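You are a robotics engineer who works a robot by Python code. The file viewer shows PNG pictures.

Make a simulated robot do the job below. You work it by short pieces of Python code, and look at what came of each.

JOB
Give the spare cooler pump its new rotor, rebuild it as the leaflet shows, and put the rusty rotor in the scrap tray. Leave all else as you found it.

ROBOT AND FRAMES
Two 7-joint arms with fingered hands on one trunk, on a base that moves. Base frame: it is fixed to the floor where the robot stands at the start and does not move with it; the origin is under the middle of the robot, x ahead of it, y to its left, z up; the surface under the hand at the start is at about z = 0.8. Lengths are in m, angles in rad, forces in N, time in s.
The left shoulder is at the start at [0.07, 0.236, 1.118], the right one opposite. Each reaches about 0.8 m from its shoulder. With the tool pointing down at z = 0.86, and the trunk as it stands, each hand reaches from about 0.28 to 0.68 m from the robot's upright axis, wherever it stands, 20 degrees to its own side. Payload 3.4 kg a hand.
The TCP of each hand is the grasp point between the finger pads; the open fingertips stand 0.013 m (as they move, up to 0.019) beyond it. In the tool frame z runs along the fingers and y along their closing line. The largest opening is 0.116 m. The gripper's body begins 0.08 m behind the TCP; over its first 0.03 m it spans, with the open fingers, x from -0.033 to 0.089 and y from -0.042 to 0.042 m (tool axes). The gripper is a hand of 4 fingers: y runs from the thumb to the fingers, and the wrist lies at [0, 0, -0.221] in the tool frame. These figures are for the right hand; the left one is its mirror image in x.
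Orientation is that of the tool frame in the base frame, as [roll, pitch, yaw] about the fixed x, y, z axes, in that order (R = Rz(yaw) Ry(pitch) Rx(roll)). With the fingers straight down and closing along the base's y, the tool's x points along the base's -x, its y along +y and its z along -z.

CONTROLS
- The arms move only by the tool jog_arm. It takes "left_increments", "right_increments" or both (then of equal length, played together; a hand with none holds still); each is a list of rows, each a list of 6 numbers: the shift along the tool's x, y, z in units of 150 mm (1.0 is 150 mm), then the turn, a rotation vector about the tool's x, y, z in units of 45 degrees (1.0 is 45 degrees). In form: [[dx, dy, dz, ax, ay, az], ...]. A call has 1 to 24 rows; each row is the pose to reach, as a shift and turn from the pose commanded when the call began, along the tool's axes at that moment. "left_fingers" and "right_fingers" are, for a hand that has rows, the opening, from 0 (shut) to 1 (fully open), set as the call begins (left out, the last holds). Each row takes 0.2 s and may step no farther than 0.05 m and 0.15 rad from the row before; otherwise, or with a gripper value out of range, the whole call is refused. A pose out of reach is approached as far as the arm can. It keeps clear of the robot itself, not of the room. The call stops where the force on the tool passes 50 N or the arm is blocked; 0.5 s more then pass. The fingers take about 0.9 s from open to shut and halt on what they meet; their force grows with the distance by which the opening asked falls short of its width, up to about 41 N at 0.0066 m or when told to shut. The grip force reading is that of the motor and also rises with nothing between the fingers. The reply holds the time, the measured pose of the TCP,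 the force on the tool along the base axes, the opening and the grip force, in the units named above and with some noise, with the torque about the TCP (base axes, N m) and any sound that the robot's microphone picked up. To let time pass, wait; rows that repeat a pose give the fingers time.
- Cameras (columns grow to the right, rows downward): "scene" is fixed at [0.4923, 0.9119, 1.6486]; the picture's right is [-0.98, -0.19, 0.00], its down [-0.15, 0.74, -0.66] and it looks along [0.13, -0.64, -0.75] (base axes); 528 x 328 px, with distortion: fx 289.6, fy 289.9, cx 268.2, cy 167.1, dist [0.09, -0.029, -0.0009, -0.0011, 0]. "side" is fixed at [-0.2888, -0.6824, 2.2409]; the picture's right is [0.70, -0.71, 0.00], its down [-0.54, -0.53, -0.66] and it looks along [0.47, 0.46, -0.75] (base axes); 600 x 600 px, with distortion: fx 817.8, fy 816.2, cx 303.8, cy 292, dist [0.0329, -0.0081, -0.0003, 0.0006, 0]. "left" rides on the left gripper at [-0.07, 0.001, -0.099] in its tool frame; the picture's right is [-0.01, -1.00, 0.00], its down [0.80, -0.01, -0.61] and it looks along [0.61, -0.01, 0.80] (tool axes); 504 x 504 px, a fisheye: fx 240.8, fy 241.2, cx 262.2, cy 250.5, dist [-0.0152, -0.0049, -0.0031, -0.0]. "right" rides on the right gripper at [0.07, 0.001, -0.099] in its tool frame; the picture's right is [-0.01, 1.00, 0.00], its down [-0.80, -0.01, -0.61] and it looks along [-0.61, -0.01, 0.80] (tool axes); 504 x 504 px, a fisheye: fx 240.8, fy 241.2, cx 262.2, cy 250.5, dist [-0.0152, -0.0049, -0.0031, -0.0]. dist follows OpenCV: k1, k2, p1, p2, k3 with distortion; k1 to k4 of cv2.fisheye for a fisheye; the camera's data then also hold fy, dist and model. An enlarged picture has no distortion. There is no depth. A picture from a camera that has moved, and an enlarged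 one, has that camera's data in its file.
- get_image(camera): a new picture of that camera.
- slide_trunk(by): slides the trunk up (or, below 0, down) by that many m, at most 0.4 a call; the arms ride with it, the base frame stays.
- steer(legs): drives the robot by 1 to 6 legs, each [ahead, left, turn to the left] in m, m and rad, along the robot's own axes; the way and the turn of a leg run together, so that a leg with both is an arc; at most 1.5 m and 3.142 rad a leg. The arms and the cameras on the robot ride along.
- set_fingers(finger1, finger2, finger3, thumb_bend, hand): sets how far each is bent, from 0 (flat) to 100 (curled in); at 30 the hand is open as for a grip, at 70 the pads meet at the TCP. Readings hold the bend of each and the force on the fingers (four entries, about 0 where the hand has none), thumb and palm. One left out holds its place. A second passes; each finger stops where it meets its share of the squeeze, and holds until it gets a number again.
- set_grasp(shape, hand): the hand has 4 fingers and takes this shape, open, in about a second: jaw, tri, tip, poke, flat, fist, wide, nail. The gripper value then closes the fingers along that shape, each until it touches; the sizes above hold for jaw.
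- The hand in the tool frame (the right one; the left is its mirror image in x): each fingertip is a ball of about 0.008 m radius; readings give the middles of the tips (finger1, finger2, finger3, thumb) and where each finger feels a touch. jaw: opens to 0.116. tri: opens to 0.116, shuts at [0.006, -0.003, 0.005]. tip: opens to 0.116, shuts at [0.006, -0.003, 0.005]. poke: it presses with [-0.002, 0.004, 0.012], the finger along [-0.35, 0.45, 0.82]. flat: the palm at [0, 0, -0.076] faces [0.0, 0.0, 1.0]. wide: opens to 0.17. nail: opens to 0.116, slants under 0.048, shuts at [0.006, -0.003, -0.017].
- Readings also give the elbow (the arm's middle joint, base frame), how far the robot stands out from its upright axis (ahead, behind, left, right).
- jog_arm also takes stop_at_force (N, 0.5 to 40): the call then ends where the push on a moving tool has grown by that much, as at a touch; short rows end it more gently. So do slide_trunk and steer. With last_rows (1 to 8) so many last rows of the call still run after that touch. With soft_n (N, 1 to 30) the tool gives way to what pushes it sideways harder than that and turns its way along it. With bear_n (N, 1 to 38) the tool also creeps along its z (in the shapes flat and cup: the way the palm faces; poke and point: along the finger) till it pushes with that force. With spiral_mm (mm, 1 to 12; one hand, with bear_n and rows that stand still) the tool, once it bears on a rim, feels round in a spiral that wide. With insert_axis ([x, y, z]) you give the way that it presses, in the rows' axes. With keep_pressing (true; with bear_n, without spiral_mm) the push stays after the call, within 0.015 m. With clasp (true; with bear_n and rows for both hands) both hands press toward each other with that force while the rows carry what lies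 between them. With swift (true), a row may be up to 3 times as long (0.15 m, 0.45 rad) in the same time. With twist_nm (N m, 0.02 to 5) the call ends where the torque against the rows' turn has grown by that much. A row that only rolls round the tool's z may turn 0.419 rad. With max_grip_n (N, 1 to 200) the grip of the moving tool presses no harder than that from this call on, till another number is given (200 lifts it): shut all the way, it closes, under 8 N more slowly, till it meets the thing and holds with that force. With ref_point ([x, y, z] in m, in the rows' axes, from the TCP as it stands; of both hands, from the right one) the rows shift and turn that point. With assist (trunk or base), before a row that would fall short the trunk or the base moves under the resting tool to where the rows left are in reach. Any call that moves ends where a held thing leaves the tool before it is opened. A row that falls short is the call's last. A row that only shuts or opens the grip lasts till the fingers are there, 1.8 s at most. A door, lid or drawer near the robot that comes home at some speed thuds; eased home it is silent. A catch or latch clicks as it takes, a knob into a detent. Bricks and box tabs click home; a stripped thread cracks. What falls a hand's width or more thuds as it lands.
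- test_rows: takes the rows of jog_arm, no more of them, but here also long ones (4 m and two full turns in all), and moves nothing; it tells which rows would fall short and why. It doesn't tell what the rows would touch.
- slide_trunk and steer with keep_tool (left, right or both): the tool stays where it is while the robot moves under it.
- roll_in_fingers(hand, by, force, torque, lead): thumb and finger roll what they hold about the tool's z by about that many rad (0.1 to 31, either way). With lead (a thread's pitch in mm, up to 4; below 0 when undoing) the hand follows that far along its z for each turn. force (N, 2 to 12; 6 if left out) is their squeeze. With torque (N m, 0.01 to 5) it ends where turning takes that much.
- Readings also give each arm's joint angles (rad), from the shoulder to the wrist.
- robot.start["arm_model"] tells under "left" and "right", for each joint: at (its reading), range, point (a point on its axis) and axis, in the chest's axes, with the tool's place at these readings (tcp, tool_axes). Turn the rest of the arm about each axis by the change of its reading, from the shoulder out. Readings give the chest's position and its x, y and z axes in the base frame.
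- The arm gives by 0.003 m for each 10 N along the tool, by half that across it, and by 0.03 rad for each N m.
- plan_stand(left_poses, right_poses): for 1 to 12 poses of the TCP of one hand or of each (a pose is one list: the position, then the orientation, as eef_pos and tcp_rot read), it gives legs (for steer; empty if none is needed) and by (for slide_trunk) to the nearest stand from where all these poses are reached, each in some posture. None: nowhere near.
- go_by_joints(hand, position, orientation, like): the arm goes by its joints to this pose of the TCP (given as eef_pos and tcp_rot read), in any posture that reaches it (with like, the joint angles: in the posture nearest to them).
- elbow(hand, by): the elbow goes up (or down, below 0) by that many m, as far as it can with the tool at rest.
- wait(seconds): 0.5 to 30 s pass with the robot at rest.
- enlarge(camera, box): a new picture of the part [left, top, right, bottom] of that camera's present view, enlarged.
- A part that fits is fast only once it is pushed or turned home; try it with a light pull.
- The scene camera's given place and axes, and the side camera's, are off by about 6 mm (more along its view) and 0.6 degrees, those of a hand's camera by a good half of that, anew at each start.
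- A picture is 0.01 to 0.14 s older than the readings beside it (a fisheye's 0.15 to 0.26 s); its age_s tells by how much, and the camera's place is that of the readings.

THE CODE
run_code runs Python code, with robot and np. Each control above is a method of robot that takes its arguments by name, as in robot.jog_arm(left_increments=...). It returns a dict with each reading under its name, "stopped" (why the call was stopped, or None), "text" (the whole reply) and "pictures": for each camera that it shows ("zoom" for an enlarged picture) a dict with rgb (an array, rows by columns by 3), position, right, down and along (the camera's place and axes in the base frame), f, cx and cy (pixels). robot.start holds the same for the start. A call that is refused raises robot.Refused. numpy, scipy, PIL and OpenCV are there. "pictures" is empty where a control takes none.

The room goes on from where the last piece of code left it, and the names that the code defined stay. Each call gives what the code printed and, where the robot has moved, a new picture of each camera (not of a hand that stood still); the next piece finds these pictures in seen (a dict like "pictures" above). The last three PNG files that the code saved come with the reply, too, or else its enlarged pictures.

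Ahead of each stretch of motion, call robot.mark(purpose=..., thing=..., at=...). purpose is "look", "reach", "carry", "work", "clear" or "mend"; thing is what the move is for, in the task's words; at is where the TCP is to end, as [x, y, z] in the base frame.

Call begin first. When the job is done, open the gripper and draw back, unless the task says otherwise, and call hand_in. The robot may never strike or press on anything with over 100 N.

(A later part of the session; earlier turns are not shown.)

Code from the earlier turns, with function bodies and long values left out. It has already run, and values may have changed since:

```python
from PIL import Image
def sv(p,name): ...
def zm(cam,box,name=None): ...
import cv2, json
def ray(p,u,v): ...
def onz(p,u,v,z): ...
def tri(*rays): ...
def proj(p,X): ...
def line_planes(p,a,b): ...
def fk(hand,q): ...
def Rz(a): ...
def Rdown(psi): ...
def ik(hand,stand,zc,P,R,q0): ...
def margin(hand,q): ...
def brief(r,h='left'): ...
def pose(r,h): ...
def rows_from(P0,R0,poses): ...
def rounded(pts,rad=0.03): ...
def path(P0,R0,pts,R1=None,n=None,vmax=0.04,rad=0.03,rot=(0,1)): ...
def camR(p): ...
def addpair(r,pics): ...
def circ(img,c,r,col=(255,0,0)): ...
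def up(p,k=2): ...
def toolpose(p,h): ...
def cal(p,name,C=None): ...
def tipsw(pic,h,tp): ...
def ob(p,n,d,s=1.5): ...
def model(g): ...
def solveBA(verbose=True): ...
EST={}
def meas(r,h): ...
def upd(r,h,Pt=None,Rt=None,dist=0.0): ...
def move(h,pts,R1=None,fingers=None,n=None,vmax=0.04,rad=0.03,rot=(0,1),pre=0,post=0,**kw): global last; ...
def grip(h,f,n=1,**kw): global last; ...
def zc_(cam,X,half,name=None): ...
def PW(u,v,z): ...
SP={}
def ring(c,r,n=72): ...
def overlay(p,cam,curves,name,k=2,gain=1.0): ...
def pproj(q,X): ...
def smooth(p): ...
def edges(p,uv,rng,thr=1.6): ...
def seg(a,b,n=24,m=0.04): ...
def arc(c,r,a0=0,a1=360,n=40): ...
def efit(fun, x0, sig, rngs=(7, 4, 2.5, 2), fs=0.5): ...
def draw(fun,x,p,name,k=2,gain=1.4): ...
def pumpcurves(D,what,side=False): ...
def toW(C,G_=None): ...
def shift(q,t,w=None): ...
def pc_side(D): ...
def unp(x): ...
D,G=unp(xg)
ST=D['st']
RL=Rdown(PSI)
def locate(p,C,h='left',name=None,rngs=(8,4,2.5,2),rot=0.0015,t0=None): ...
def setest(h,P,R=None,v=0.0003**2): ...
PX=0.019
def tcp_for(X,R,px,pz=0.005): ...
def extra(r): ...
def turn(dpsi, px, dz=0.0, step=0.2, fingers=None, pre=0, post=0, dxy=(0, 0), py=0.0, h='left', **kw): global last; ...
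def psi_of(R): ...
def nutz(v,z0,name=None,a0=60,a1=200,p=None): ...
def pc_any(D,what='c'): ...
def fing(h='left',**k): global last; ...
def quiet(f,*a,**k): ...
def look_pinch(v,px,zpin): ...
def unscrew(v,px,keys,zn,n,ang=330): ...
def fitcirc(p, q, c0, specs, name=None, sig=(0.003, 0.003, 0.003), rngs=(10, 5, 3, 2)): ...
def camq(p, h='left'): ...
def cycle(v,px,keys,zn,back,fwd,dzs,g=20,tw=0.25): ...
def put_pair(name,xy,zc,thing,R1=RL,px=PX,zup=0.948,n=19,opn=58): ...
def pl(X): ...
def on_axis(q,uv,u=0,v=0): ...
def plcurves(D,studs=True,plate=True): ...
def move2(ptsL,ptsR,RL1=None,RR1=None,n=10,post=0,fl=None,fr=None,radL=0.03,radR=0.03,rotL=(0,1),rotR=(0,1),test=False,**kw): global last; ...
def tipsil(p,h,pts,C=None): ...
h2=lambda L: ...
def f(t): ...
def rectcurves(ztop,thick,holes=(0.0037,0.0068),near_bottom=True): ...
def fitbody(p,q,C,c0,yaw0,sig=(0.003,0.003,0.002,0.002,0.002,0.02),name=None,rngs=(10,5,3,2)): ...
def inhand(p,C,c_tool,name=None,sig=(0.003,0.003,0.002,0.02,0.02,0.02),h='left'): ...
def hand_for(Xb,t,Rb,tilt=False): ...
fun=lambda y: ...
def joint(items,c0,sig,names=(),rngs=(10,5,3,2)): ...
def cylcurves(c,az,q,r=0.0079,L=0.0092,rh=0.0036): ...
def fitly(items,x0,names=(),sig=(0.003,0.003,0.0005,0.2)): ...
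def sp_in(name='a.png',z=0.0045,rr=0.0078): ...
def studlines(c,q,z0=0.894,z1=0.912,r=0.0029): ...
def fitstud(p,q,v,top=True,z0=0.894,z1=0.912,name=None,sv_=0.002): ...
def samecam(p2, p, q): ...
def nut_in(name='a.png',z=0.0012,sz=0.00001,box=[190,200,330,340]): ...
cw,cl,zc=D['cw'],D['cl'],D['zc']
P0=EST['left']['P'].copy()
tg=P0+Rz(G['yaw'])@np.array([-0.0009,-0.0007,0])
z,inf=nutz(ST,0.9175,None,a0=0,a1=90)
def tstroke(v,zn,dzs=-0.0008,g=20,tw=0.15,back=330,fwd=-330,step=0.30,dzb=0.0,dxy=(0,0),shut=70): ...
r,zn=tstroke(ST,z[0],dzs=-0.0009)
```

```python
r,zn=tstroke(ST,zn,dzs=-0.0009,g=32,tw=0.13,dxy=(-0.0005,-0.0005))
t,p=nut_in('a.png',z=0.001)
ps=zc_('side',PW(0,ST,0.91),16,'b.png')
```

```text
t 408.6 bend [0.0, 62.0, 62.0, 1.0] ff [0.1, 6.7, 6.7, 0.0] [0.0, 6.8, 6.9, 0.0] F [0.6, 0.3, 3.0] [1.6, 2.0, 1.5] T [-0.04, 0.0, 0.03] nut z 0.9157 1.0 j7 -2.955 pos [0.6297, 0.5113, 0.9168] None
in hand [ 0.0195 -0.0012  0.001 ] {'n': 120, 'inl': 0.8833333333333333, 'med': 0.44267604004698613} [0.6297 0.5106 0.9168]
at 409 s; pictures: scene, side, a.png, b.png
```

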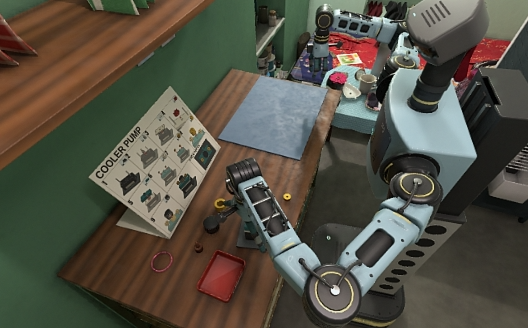

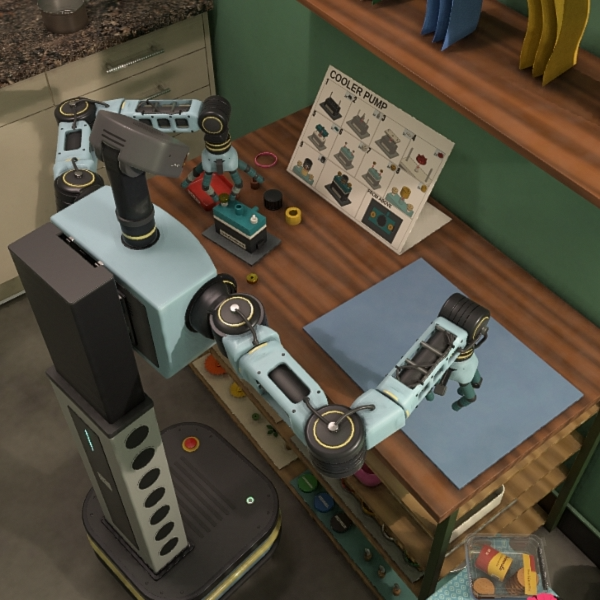

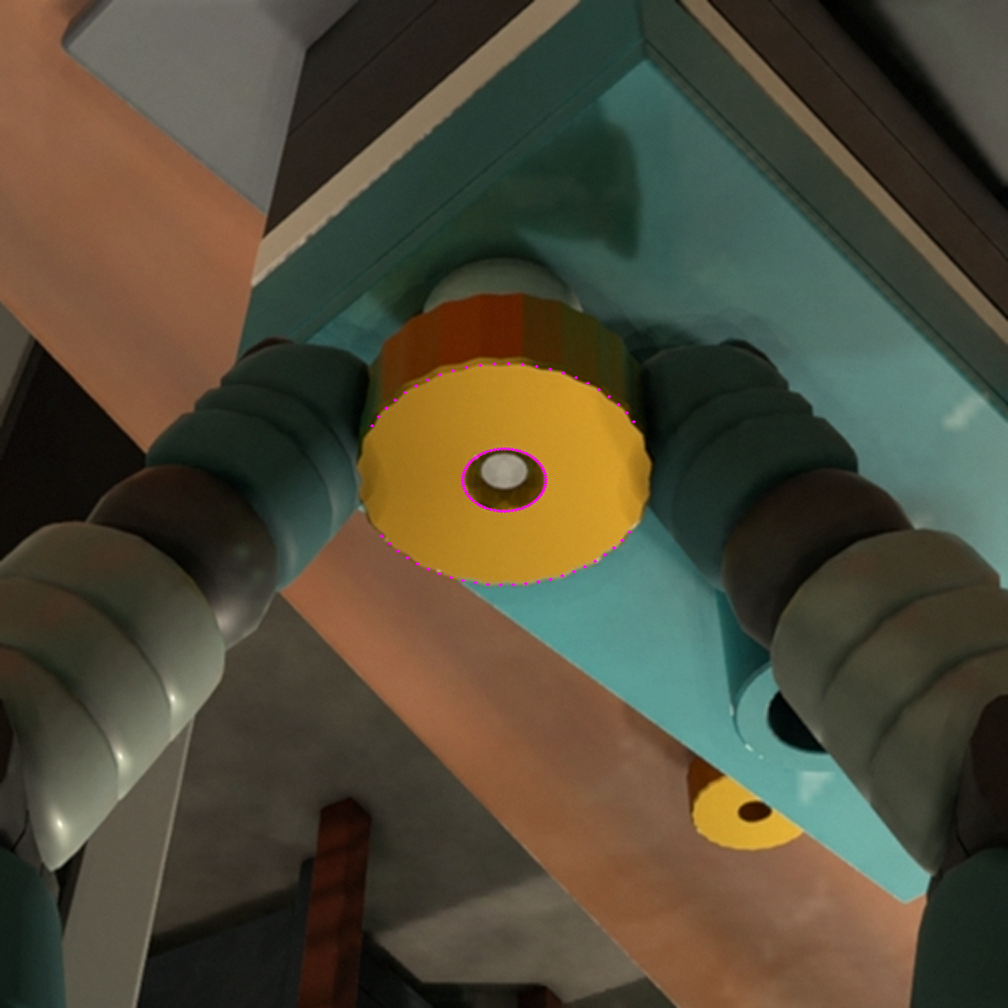

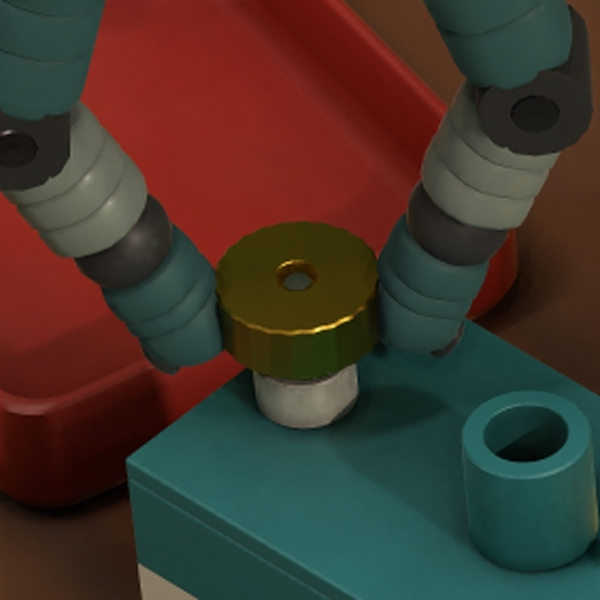

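```python
r,zn=tstroke(ST,zn,dzs=-0.0003,g=42,tw=0.13,fwd=-185,step=0.15,dzb=0.0006)
print(np.degrees(psi_of(EST['left']['R'])))
rw=robot.wait(seconds=0.6);print(rw['left_torque'],rw['left_ft_force'],rw['left_fingertips'],rw.get('left_touch'))
t,p=nut_in('a.png',z=0.001)
ps=zc_('side',PW(0,ST,0.91),16,'b.png')
```

```text
t 419.8 bend [0.0, 62.0, 62.0, 1.0] ff [0.1, 9.0, 8.7, 0.0] [0.0, 8.2, 9.5, 0.0] F [0.3, 0.2, 4.2] [2.7, 1.9, 2.4] T [0.05, -0.06, 0.11] nut z 0.9152 0.87 j7 -0.298 pos [0.5991, 0.491, 0.9177] None
15.127169499140198
[0.06, -0.06, 0.1] [3.0, 2.4, 3.3] [[-0.0192, 0.0919, -0.0108], [0.0198, 0.0182, 0.0077], [0.0189, -0.0164, 0.0071], [-0.0182, -0.0919, -0.0119]] [None, [0.0188, 0.0131, 0.0079], [0.0193, -0.0109, 0.0081], None]
in hand [0.0191 0.0003 0.001 ] {'n': 120, 'inl': 0.7666666666666667, 'med': 0.5369447708515622} [0.5986 0.4924 0.9168]
at 420 s; pictures: scene, left, side, a.png, b.png
```

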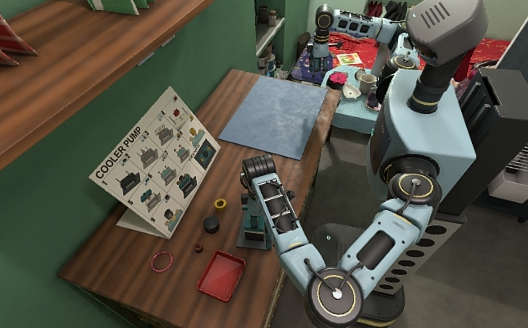

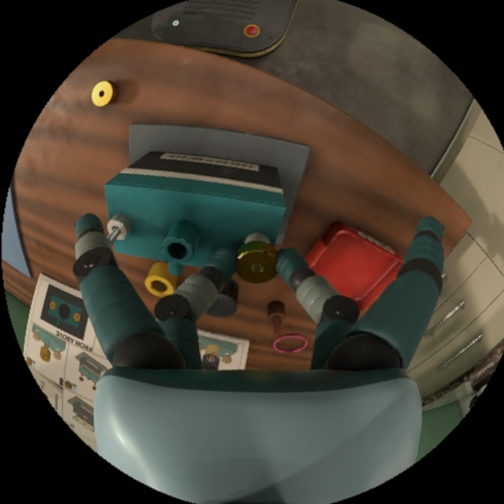

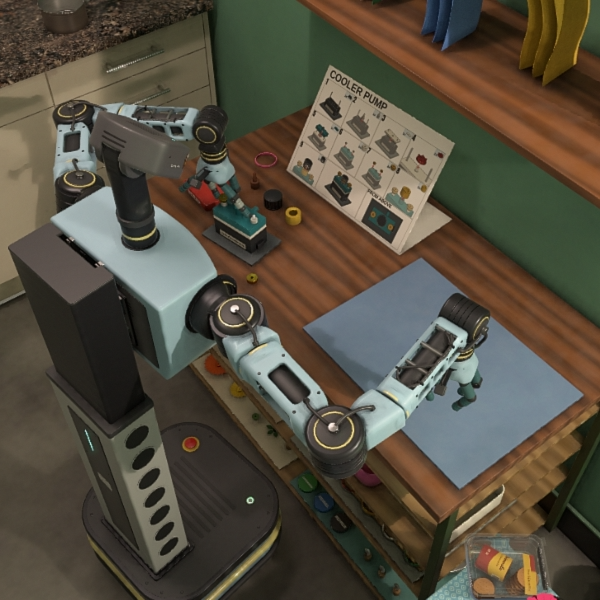

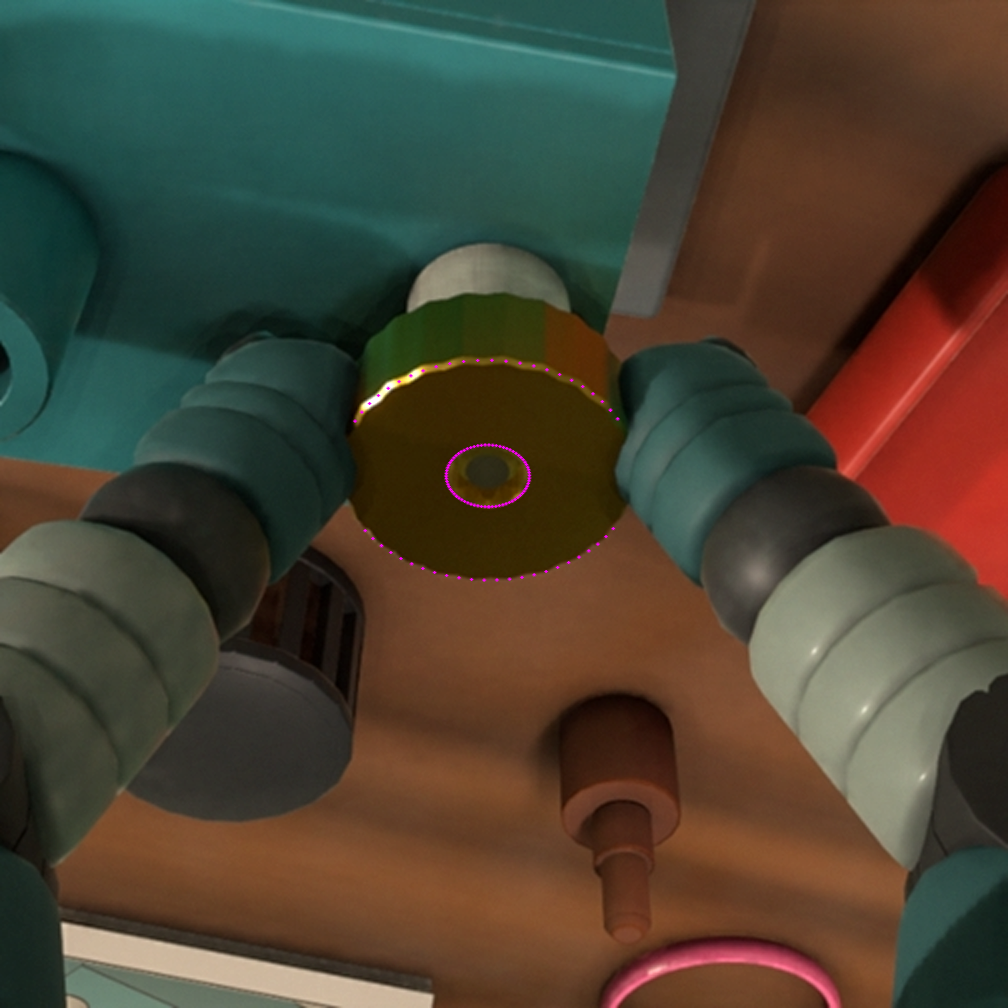

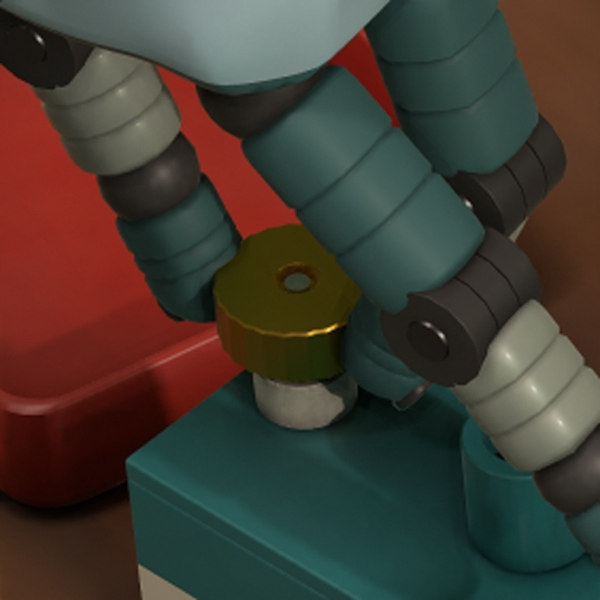

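```python
def ntq(r):
    E=EST['left'];d=E['R']@np.array([PX,0,0]);F=np.array(r['left_ft_force']);return r['left_torque'][2]-(d[0]*F[1]-d[1]*F[0])
pa=zc_('side',PW(0,ST,0.912),9,'c.png')
r=turn(np.radians(-27),PX,dz=0,step=0.06,post=2,twist_nm=0.06)
rw=robot.wait(seconds=0.6);print('nut torque',ntq(rw),rw['left_torque'],rw['left_ft_force'],rw['left_fingertips'],rw.get('left_touch'))
t,p=nut_in('a.png',z=0.001)
pb=zc_('side',PW(0,ST,0.912),9,'b.png')
print(nutz(ST,0.9152,None,a0=60,a1=130))
```

```text
t 422.6 stop None | left pos [0.5989, 0.4996, 0.9168] rot [-3.14, -0.007, -0.207] F [2.0, 1.6, 2.7] T [0.04, -0.07, 0.14] gap 0.1687 grip 9.5 ff [0.0, 8.2, 10.2, 0.0, 0.1, 0.0]
  >> ["left joints allow a turn about the tool's z of: [2.094, -3.665]"]
  est [0.5987 0.5001 0.9169] [-3.1403 -0.0054 -0.2069] meas-pred [ 0.4931 -0.0933 -0.0764] rd-cam [ 0.0456 -0.8855 -0.122 ]
  pinch pt [0.6173 0.4962 0.912 ] psi -11.85441254701345 meanF [1.68, 1.81, 2.77]
nut torque 0.08518903554324764 [0.02, -0.07, 0.13] [1.0, 2.2, 2.9] [[-0.0192, 0.0919, -0.0108], [0.0198, 0.0182, 0.0077], [0.0189, -0.0164, 0.0071], [-0.0182, -0.0919, -0.0119]] [None, [0.0182, 0.0111, 0.008], [0.0193, -0.0124, 0.0074], None]
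in hand [ 0.0193 -0.0003  0.001 ] {'n': 118, 'inl': 0.6949152542372882, 'med': 0.5297692396324033} [0.5989 0.5005 0.9169]
(array([ 0.9145,  0.    , -0.    ]), {'n': 5, 'inl': 0.6, 'med': 0.6622024168440281})
at 423 s; pictures: scene, left, side, c.png, a.png, b.png
```

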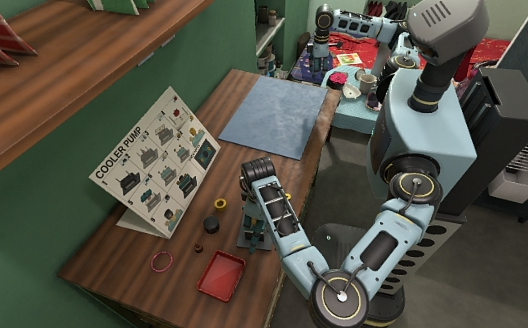

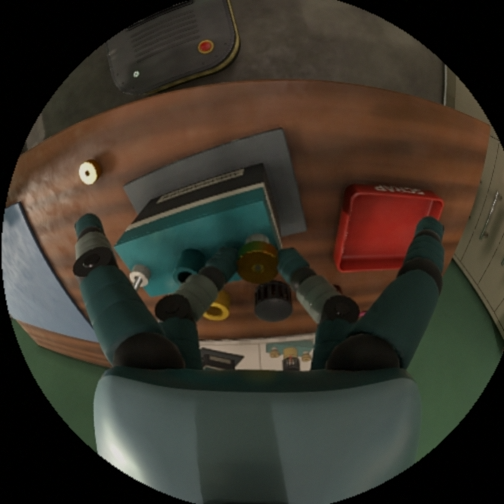

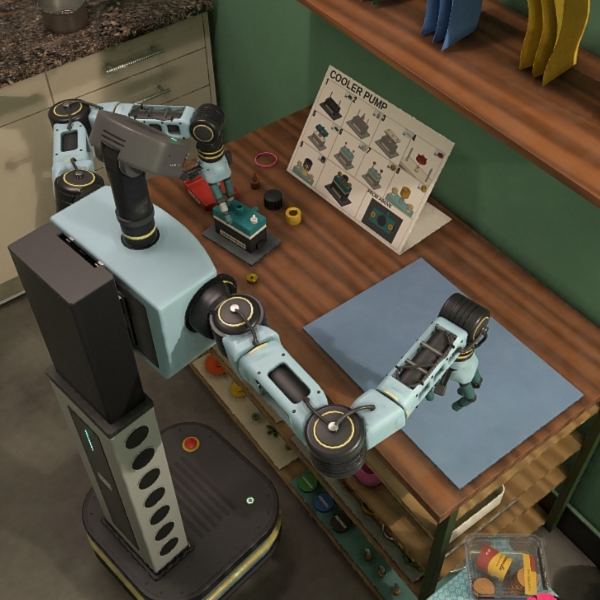

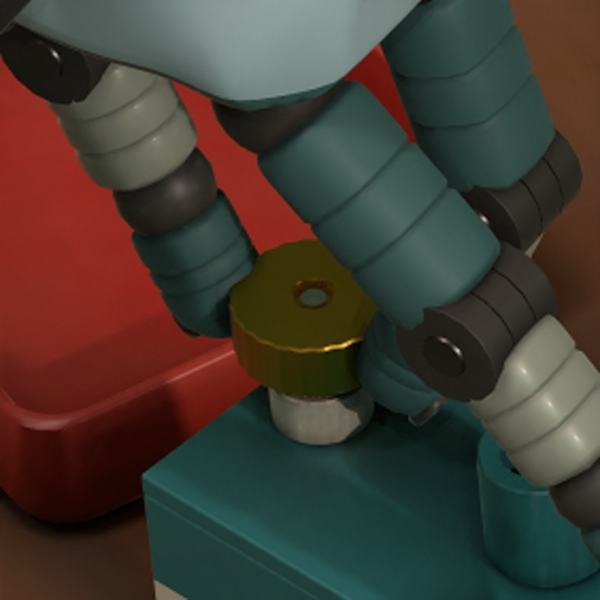

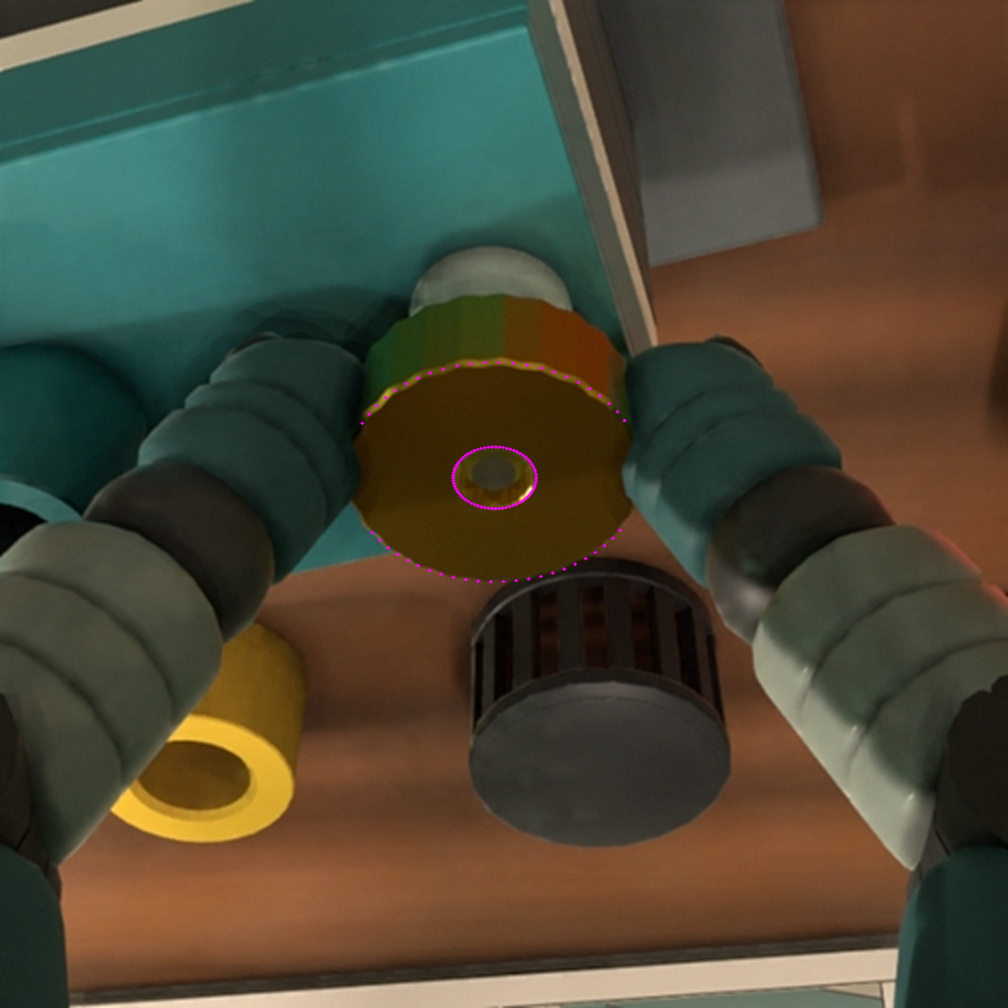

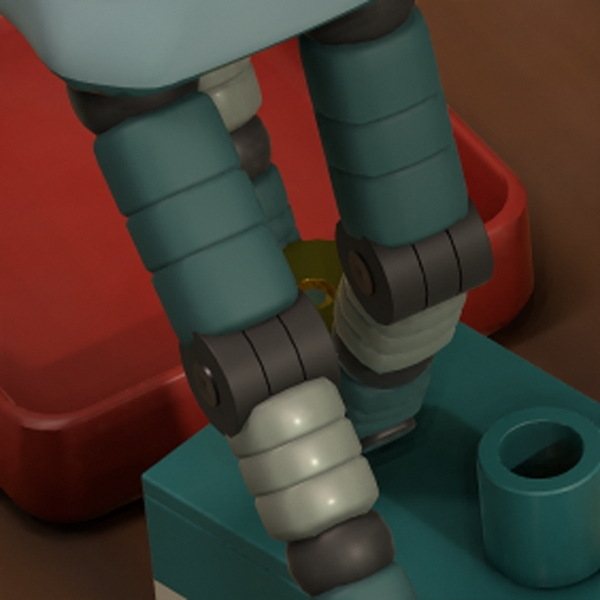

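```python
import glob,os
fs=sorted(glob.glob('*_zoom.png'),key=lambda s:int(s.split('_')[0]))[-12:]
print([(f,Image.open(f).size) for f in fs])
def unroll(p,q,c,psi0,r0=0.0115,r1=0.0140,dz=0.0):
    a=np.radians(np.arange(0,360,0.5));rs=np.linspace(r0,r1,40)
    X=np.array([[c[0]+r*np.cos(t+psi0),c[1]+r*np.sin(t+psi0),c[2]+dz] for r in rs for t in a])
    uv=proj(q,X).reshape(len(rs),len(a),2).astype(np.float32)
    return cv2.remap(p['rgb'],uv[...,0],uv[...,1],cv2.INTER_CUBIC)
q=cal(p,'left');Pt,Rt=toolpose(p,'left')
U=unroll(p,q,Pt+Rt@t,psi_of(Rt))
Image.fromarray(np.clip(cv2.resize(U,(1440,160)).astype(float)*2,0,255).astype(np.uint8)).save('a.png')
```

```text
[]
at 423 s; pictures: a.png
```

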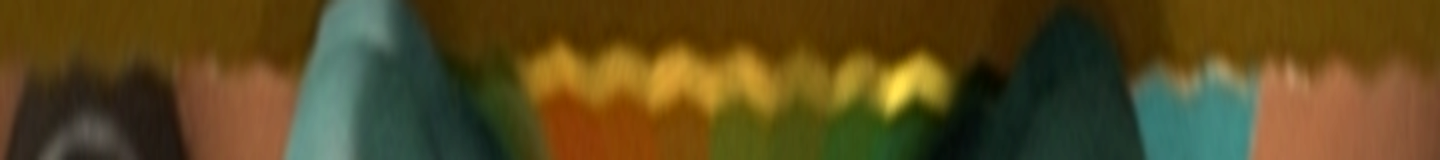

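```python
P0=EST['left']['P'].copy()
robot.mark(purpose='clear',thing='left thumb nut',at=[P0[0],P0[1],0.945])
r=fing(finger2=57,finger3=57)
tg=tcp_for((SP['nutR'][0],SP['nutR'][1],0),RL,PX);tg[2]=0.8162
robot.mark(purpose='reach',thing='second thumb nut',at=tg.tolist())
r=move('left',[(P0[0],P0[1],0.948),(0.555,0.36,0.945),(tg[0],tg[1],0.875),tg],RL,n=22,rad=0.025,post=2,max_grip_n=20,rot=(0.1,0.85))
print(r['left_bend'],r['left_fingertips'])
t,p=nut_in(z=EST['left']['P'][2]-0.815)
ps=zc_('side',PW(0,0,0.9),30,'b.png')
pc=zc_('scene',PW(0,0,0.9),24,'c.png')
```

```text
fing t 424.3 bend [0.0, 56.0, 56.0, 1.0] ff [0.0, 0.0, 0.1, 0.1, 0.0, 0.1] F [-0.5, 0.2, -0.2] tips [[-0.0192, 0.0919, -0.0108], [0.0195, 0.0293, 0.0054], [0.0193, -0.0278, 0.005], [-0.0182, -0.0919, -0.0119]] touch None None
t 429.2 stop None | left pos [0.5419, 0.3052, 0.8173] rot [-3.134, 0.002, 1.653] F [0.1, -0.8, -0.8] T [0.01, -0.03, 0.0] gap 0.1688 grip 0.0 ff [0.1, 0.0, 0.0, 0.0, 0.1, 0.1]
  est [0.5424 0.3056 0.817 ] [-3.1375  0.0011  1.6536] meas-pred [-2.7406 -0.3995  0.9848] rd-cam [ 0.0552 -0.7054  0.2304]
[0.0, 56.0, 56.0, 1.0] [[-0.0192, 0.0919, -0.0108], [0.0195, 0.0293, 0.0054], [0.019, -0.0293, 0.0053], [-0.0182, -0.0919, -0.0119]]
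in hand [0.0209 0.0025 0.002 ] {'n': 93, 'inl': 0.6989247311827957, 'med': 0.6271764574373784} [0.5418 0.3059 0.8171]
at 429 s; pictures: scene, left, side, a.png, b.png, c.png
```

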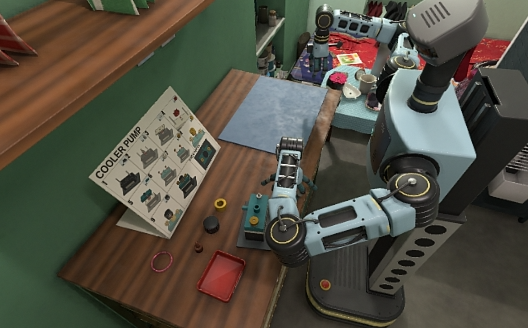

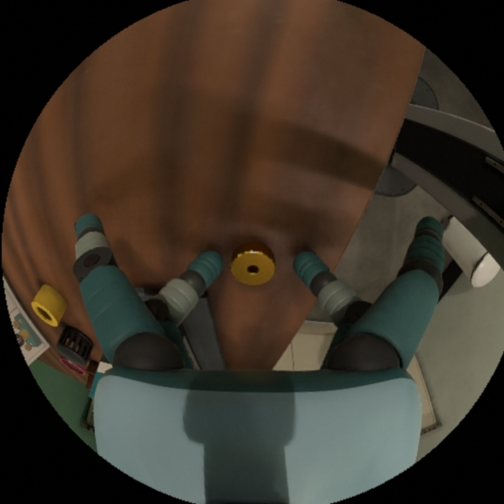

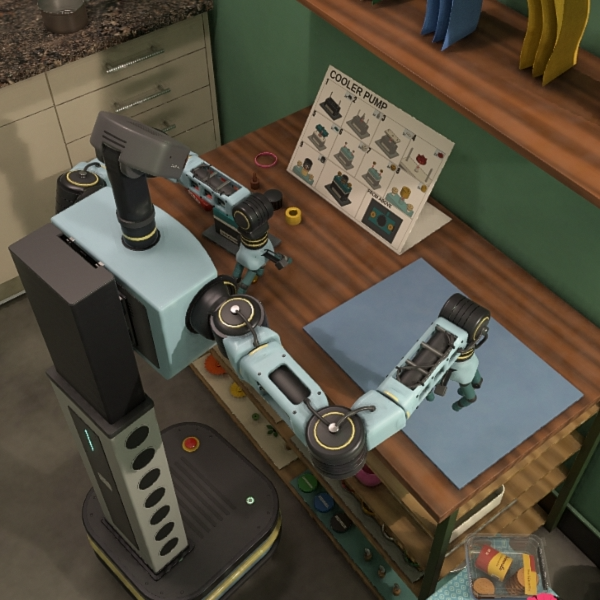

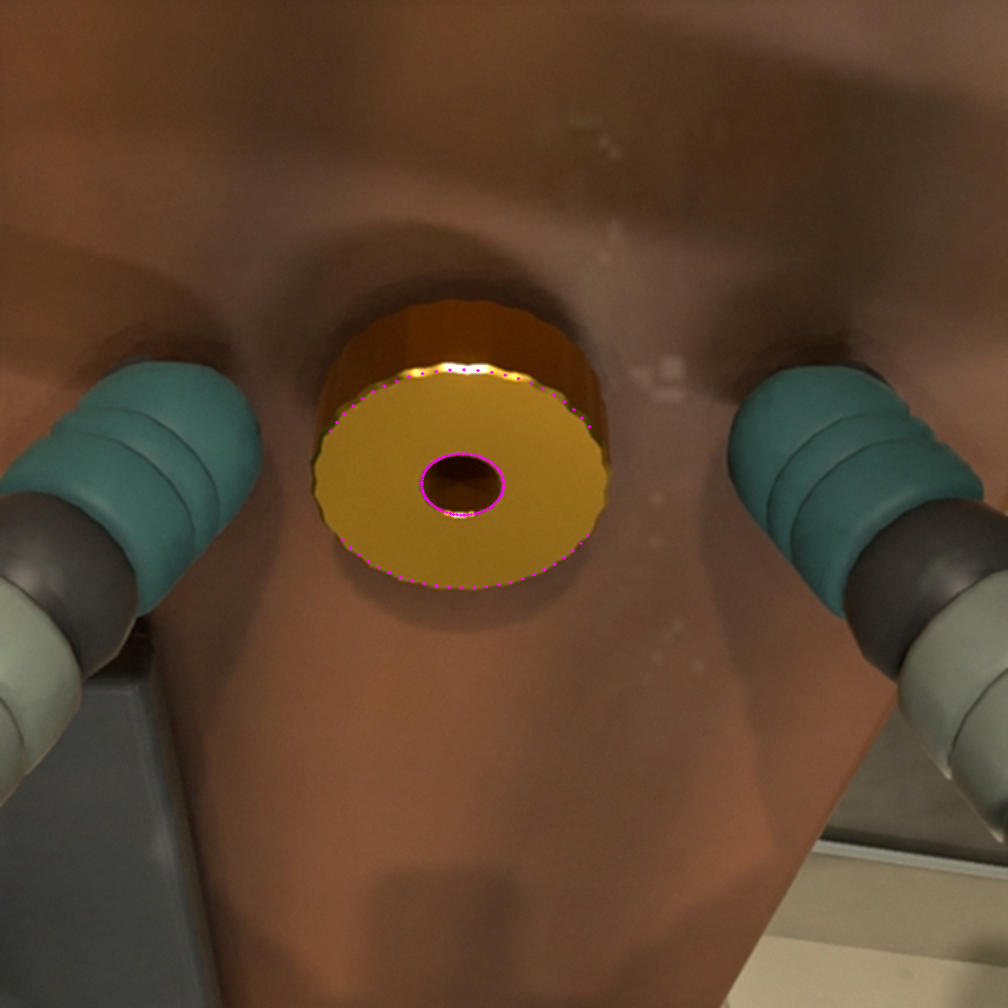

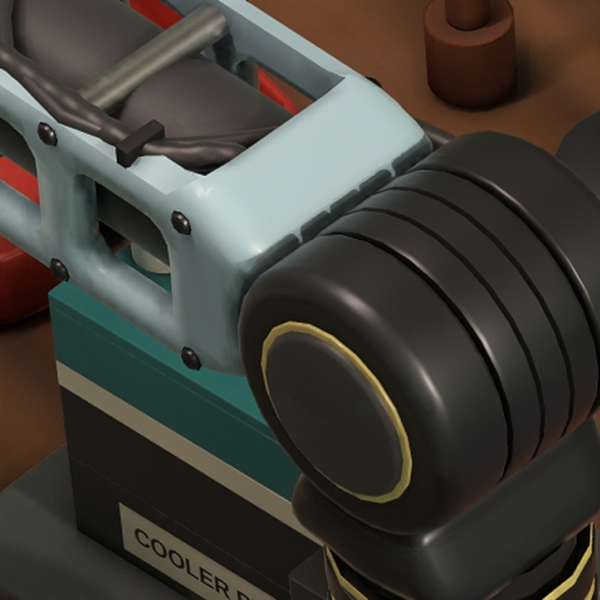

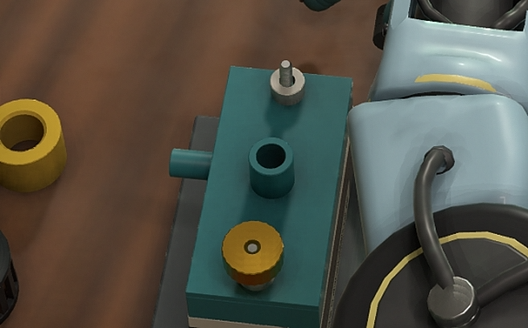

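```python
E=EST['left'];P0=E['P'].copy()
tg=P0+E['R']@np.array([0.0018,0.0027,0]);tg[2]=0.8165
r=move('left',[tg],RL,n=2)
r=fing(finger2=70,finger3=70)
t,p=nut_in('c.png',z=0.0014)
print(r['left_joint angles'],r['left_elbow'] if 'left_elbow' in r else [k for k in r if 'elbow' in k])
R187=Rdown(np.radians(187))
S=PW(0.0,-ST,0.9143)+np.array([-0.0006,-0.0003,0])
tg=S-R187@t; tg[2]=0.9338
P0=EST['left']['P'].copy()
pts=[(P0[0],P0[1],0.87),(0.575,0.345,0.949),(tg[0]-0.002,tg[1]-0.002,0.947),tg]
ps_=path(P0,EST['left']['R'],pts,R187,n=19,rad=0.04,rot=(0.2,0.97))
print(robot.test_rows(left_increments=rows_from(P0,EST['left']['R'],ps_))['text'])
```

```text
t 429.9 stop None | left pos [0.5451, 0.307, 0.816] rot [-3.14, 0.0, 1.652] F [0.0, -0.2, -0.5] T [0.01, -0.03, -0.02] gap 0.1688 grip 0.0 ff [0.0, 0.0, 0.0, 0.0, 0.1, 0.0]
  est [0.5448 0.3075 0.816 ] [-3.1412 -0.0003  1.6534] meas-pred [-0.3396 -0.2496 -1.0016] rd-cam [ 0.9404 -0.8021  1.0033]
  fing t 431.1 bend [0.0, 63.0, 62.0, 1.0] ff [0.1, 6.8, 6.3, 0.0, 0.1, 0.0] F [0.1, 0.1, 3.2] tips [[-0.0192, 0.0919, -0.0108], [0.0196, 0.0179, 0.0072], [0.0194, -0.0176, 0.0074], [-0.0182, -0.0919, -0.0119]] touch [None, [0.0192, 0.0144, 0.0088], [0.0181, -0.0148, 0.0091], None] None
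in hand [ 0.0197 -0.0004  0.0014] {'n': 120, 'inl': 0.8583333333333333, 'med': 0.3609320483534251} [0.5447 0.3078 0.8164]
[1.253, 0.51, -1.578, 2.023, 1.248, -1.546, 1.599] [0.5036, 0.6109, 1.0564]
every row is in reach
left fingertips at the last pose, as now bent (base frame): [[0.653, 0.496, 0.945], [0.624, 0.418, 0.927], [0.628, 0.382, 0.927], [0.674, 0.313, 0.945]]
at 431 s; pictures: scene, left, side, c.png
```

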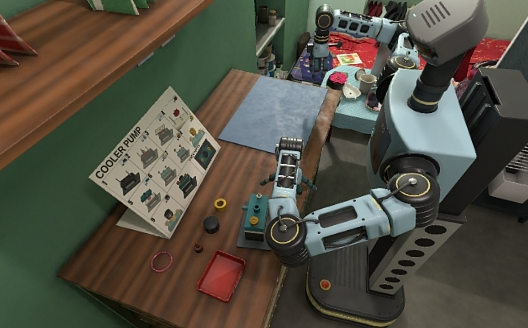

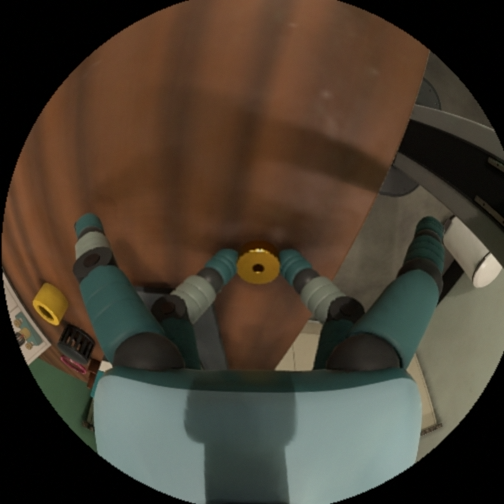

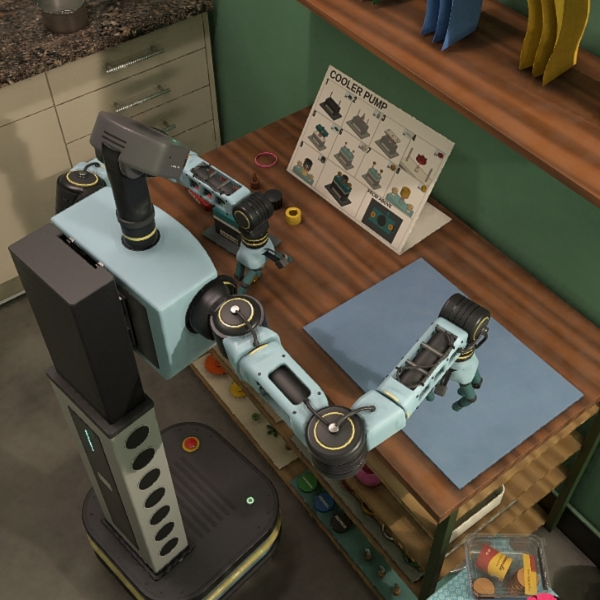

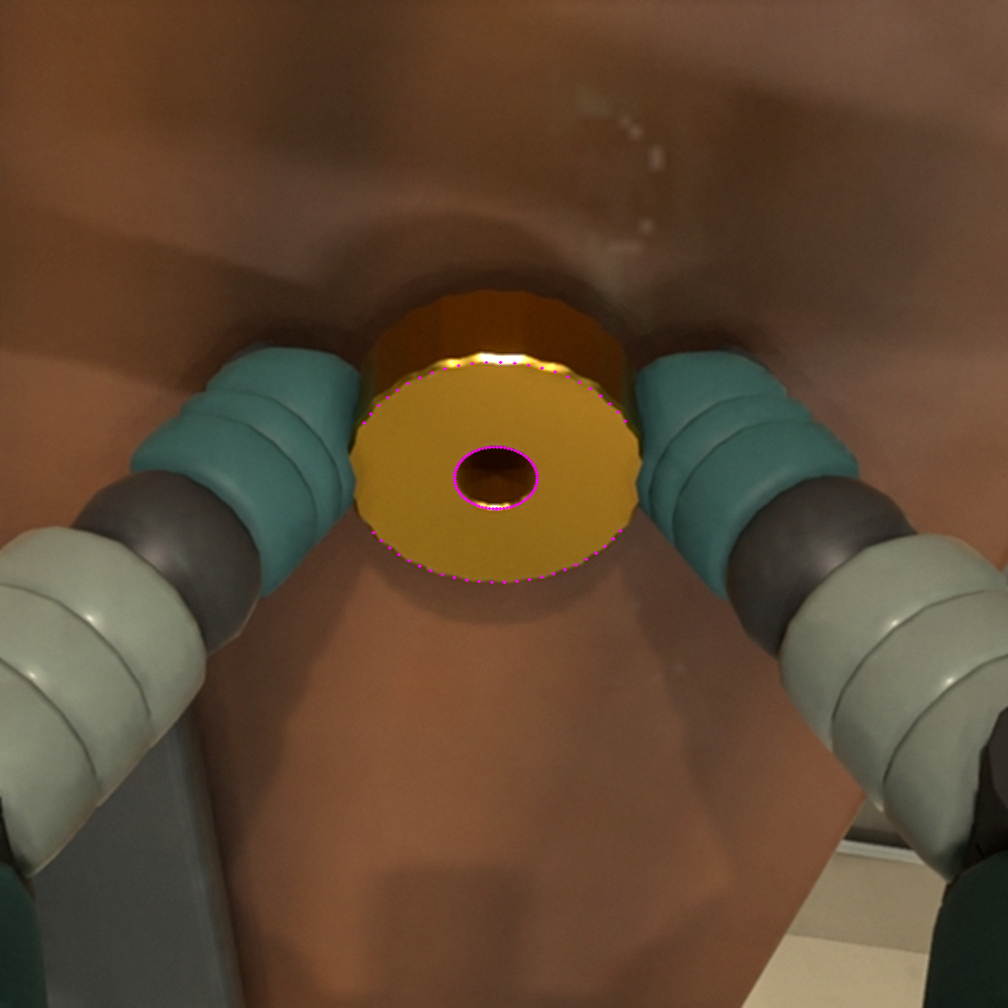

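```python
robot.mark(purpose='carry',thing='second thumb nut onto the right stud',at=[tg[0],tg[1],0.919])
r=move('left',pts,R187,n=19,rad=0.04,post=3,rot=(0.2,0.97))
print(r['left_joint angles'])
if not r['stopped']:
    t,p=nut_in('c.png',z=0.0010)
    p=zm('left',[130,130,390,390])
    Cb2=[seg((cw,-cl,zc),(cw,cl,zc),40),seg((-cw,cl,zc),(cw,cl,zc),30),seg((-cw,cl,zc),(-cw,0,zc),20),arc((0,0,0.9115),0.0095,0,360,40),seg((cw,0.0,D['z1']),(cw,-cl,D['z1']),20),seg((cw,0.0,D['z0']),(cw,-cl,D['z0']),20),seg((cw,-cl,D['z0']-0.03),(cw,-cl,zc),20),seg((cw,-cl,zc),(0.005,-cl,zc),10)]
    P,R,q,x,inf=locate(p,Cb2,name='a.png');print(P,np.degrees(psi_of(R)),inf)
    print('nut by hand cam',pl(P+R@t))
    ps=zc_('side',PW(0,-ST,0.917),14);qs=cal(ps,'side')
    xs,inf=fitstud(ps,qs,-ST,False,0.9015,0.909,None);print('stud side',xs,inf)
    zt=(P+R@t)[2]+0.0004
    yn,inf=fitcirc(ps,qs,PW(0,-ST,zt),[(0,0.01275,-90,70),(0,0.0036,0,360),(-0.0095,0.01275,130,200)],'b.png',sig=(0.003,0.003,1e-5));print('nut side',pl(yn),inf)
```

```text
t 435.6 stop None | left pos [0.6454, 0.4018, 0.9335] rot [-3.141, 0.003, -3.025] F [-0.4, 0.4, -1.0] T [0.01, -0.01, 0.01] gap 0.1688 grip 5.7 ff [0.0, 5.3, 5.3, 0.0, 0.0, 0.0]
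  est [0.6454 0.4022 0.9337] [-3.1412  0.0019 -3.0222] meas-pred [ 1.3342 -1.3112 -0.1067] rd-cam [-0.7671 -0.1294 -0.3866]
[1.401, 0.712, -1.307, 1.848, 1.484, -1.749, 2.796]
in hand [ 0.0191 -0.0004  0.001 ] {'n': 117, 'inl': 0.8974358974358975, 'med': 0.35684992564013596} [0.6462 0.4019 0.9339]
[0.646  0.4035 0.9335] 186.67737322964092 {'n': 171, 'inl': 0.9122807017543859, 'med': 0.13862906942913983}
nut by hand cam [ 0.0015 -0.0477  0.9325]
stud side [-0.0001 -0.0001] {'n': 40, 'inl': 0.825, 'med': 0.33846742808443114}
nut side [ 0.001  -0.0485  0.9329] {'n': 105, 'inl': 0.45714285714285713, 'med': 1.081235120413998}
at 436 s; pictures: scene, left, side, c.png, a.png, b.png
```

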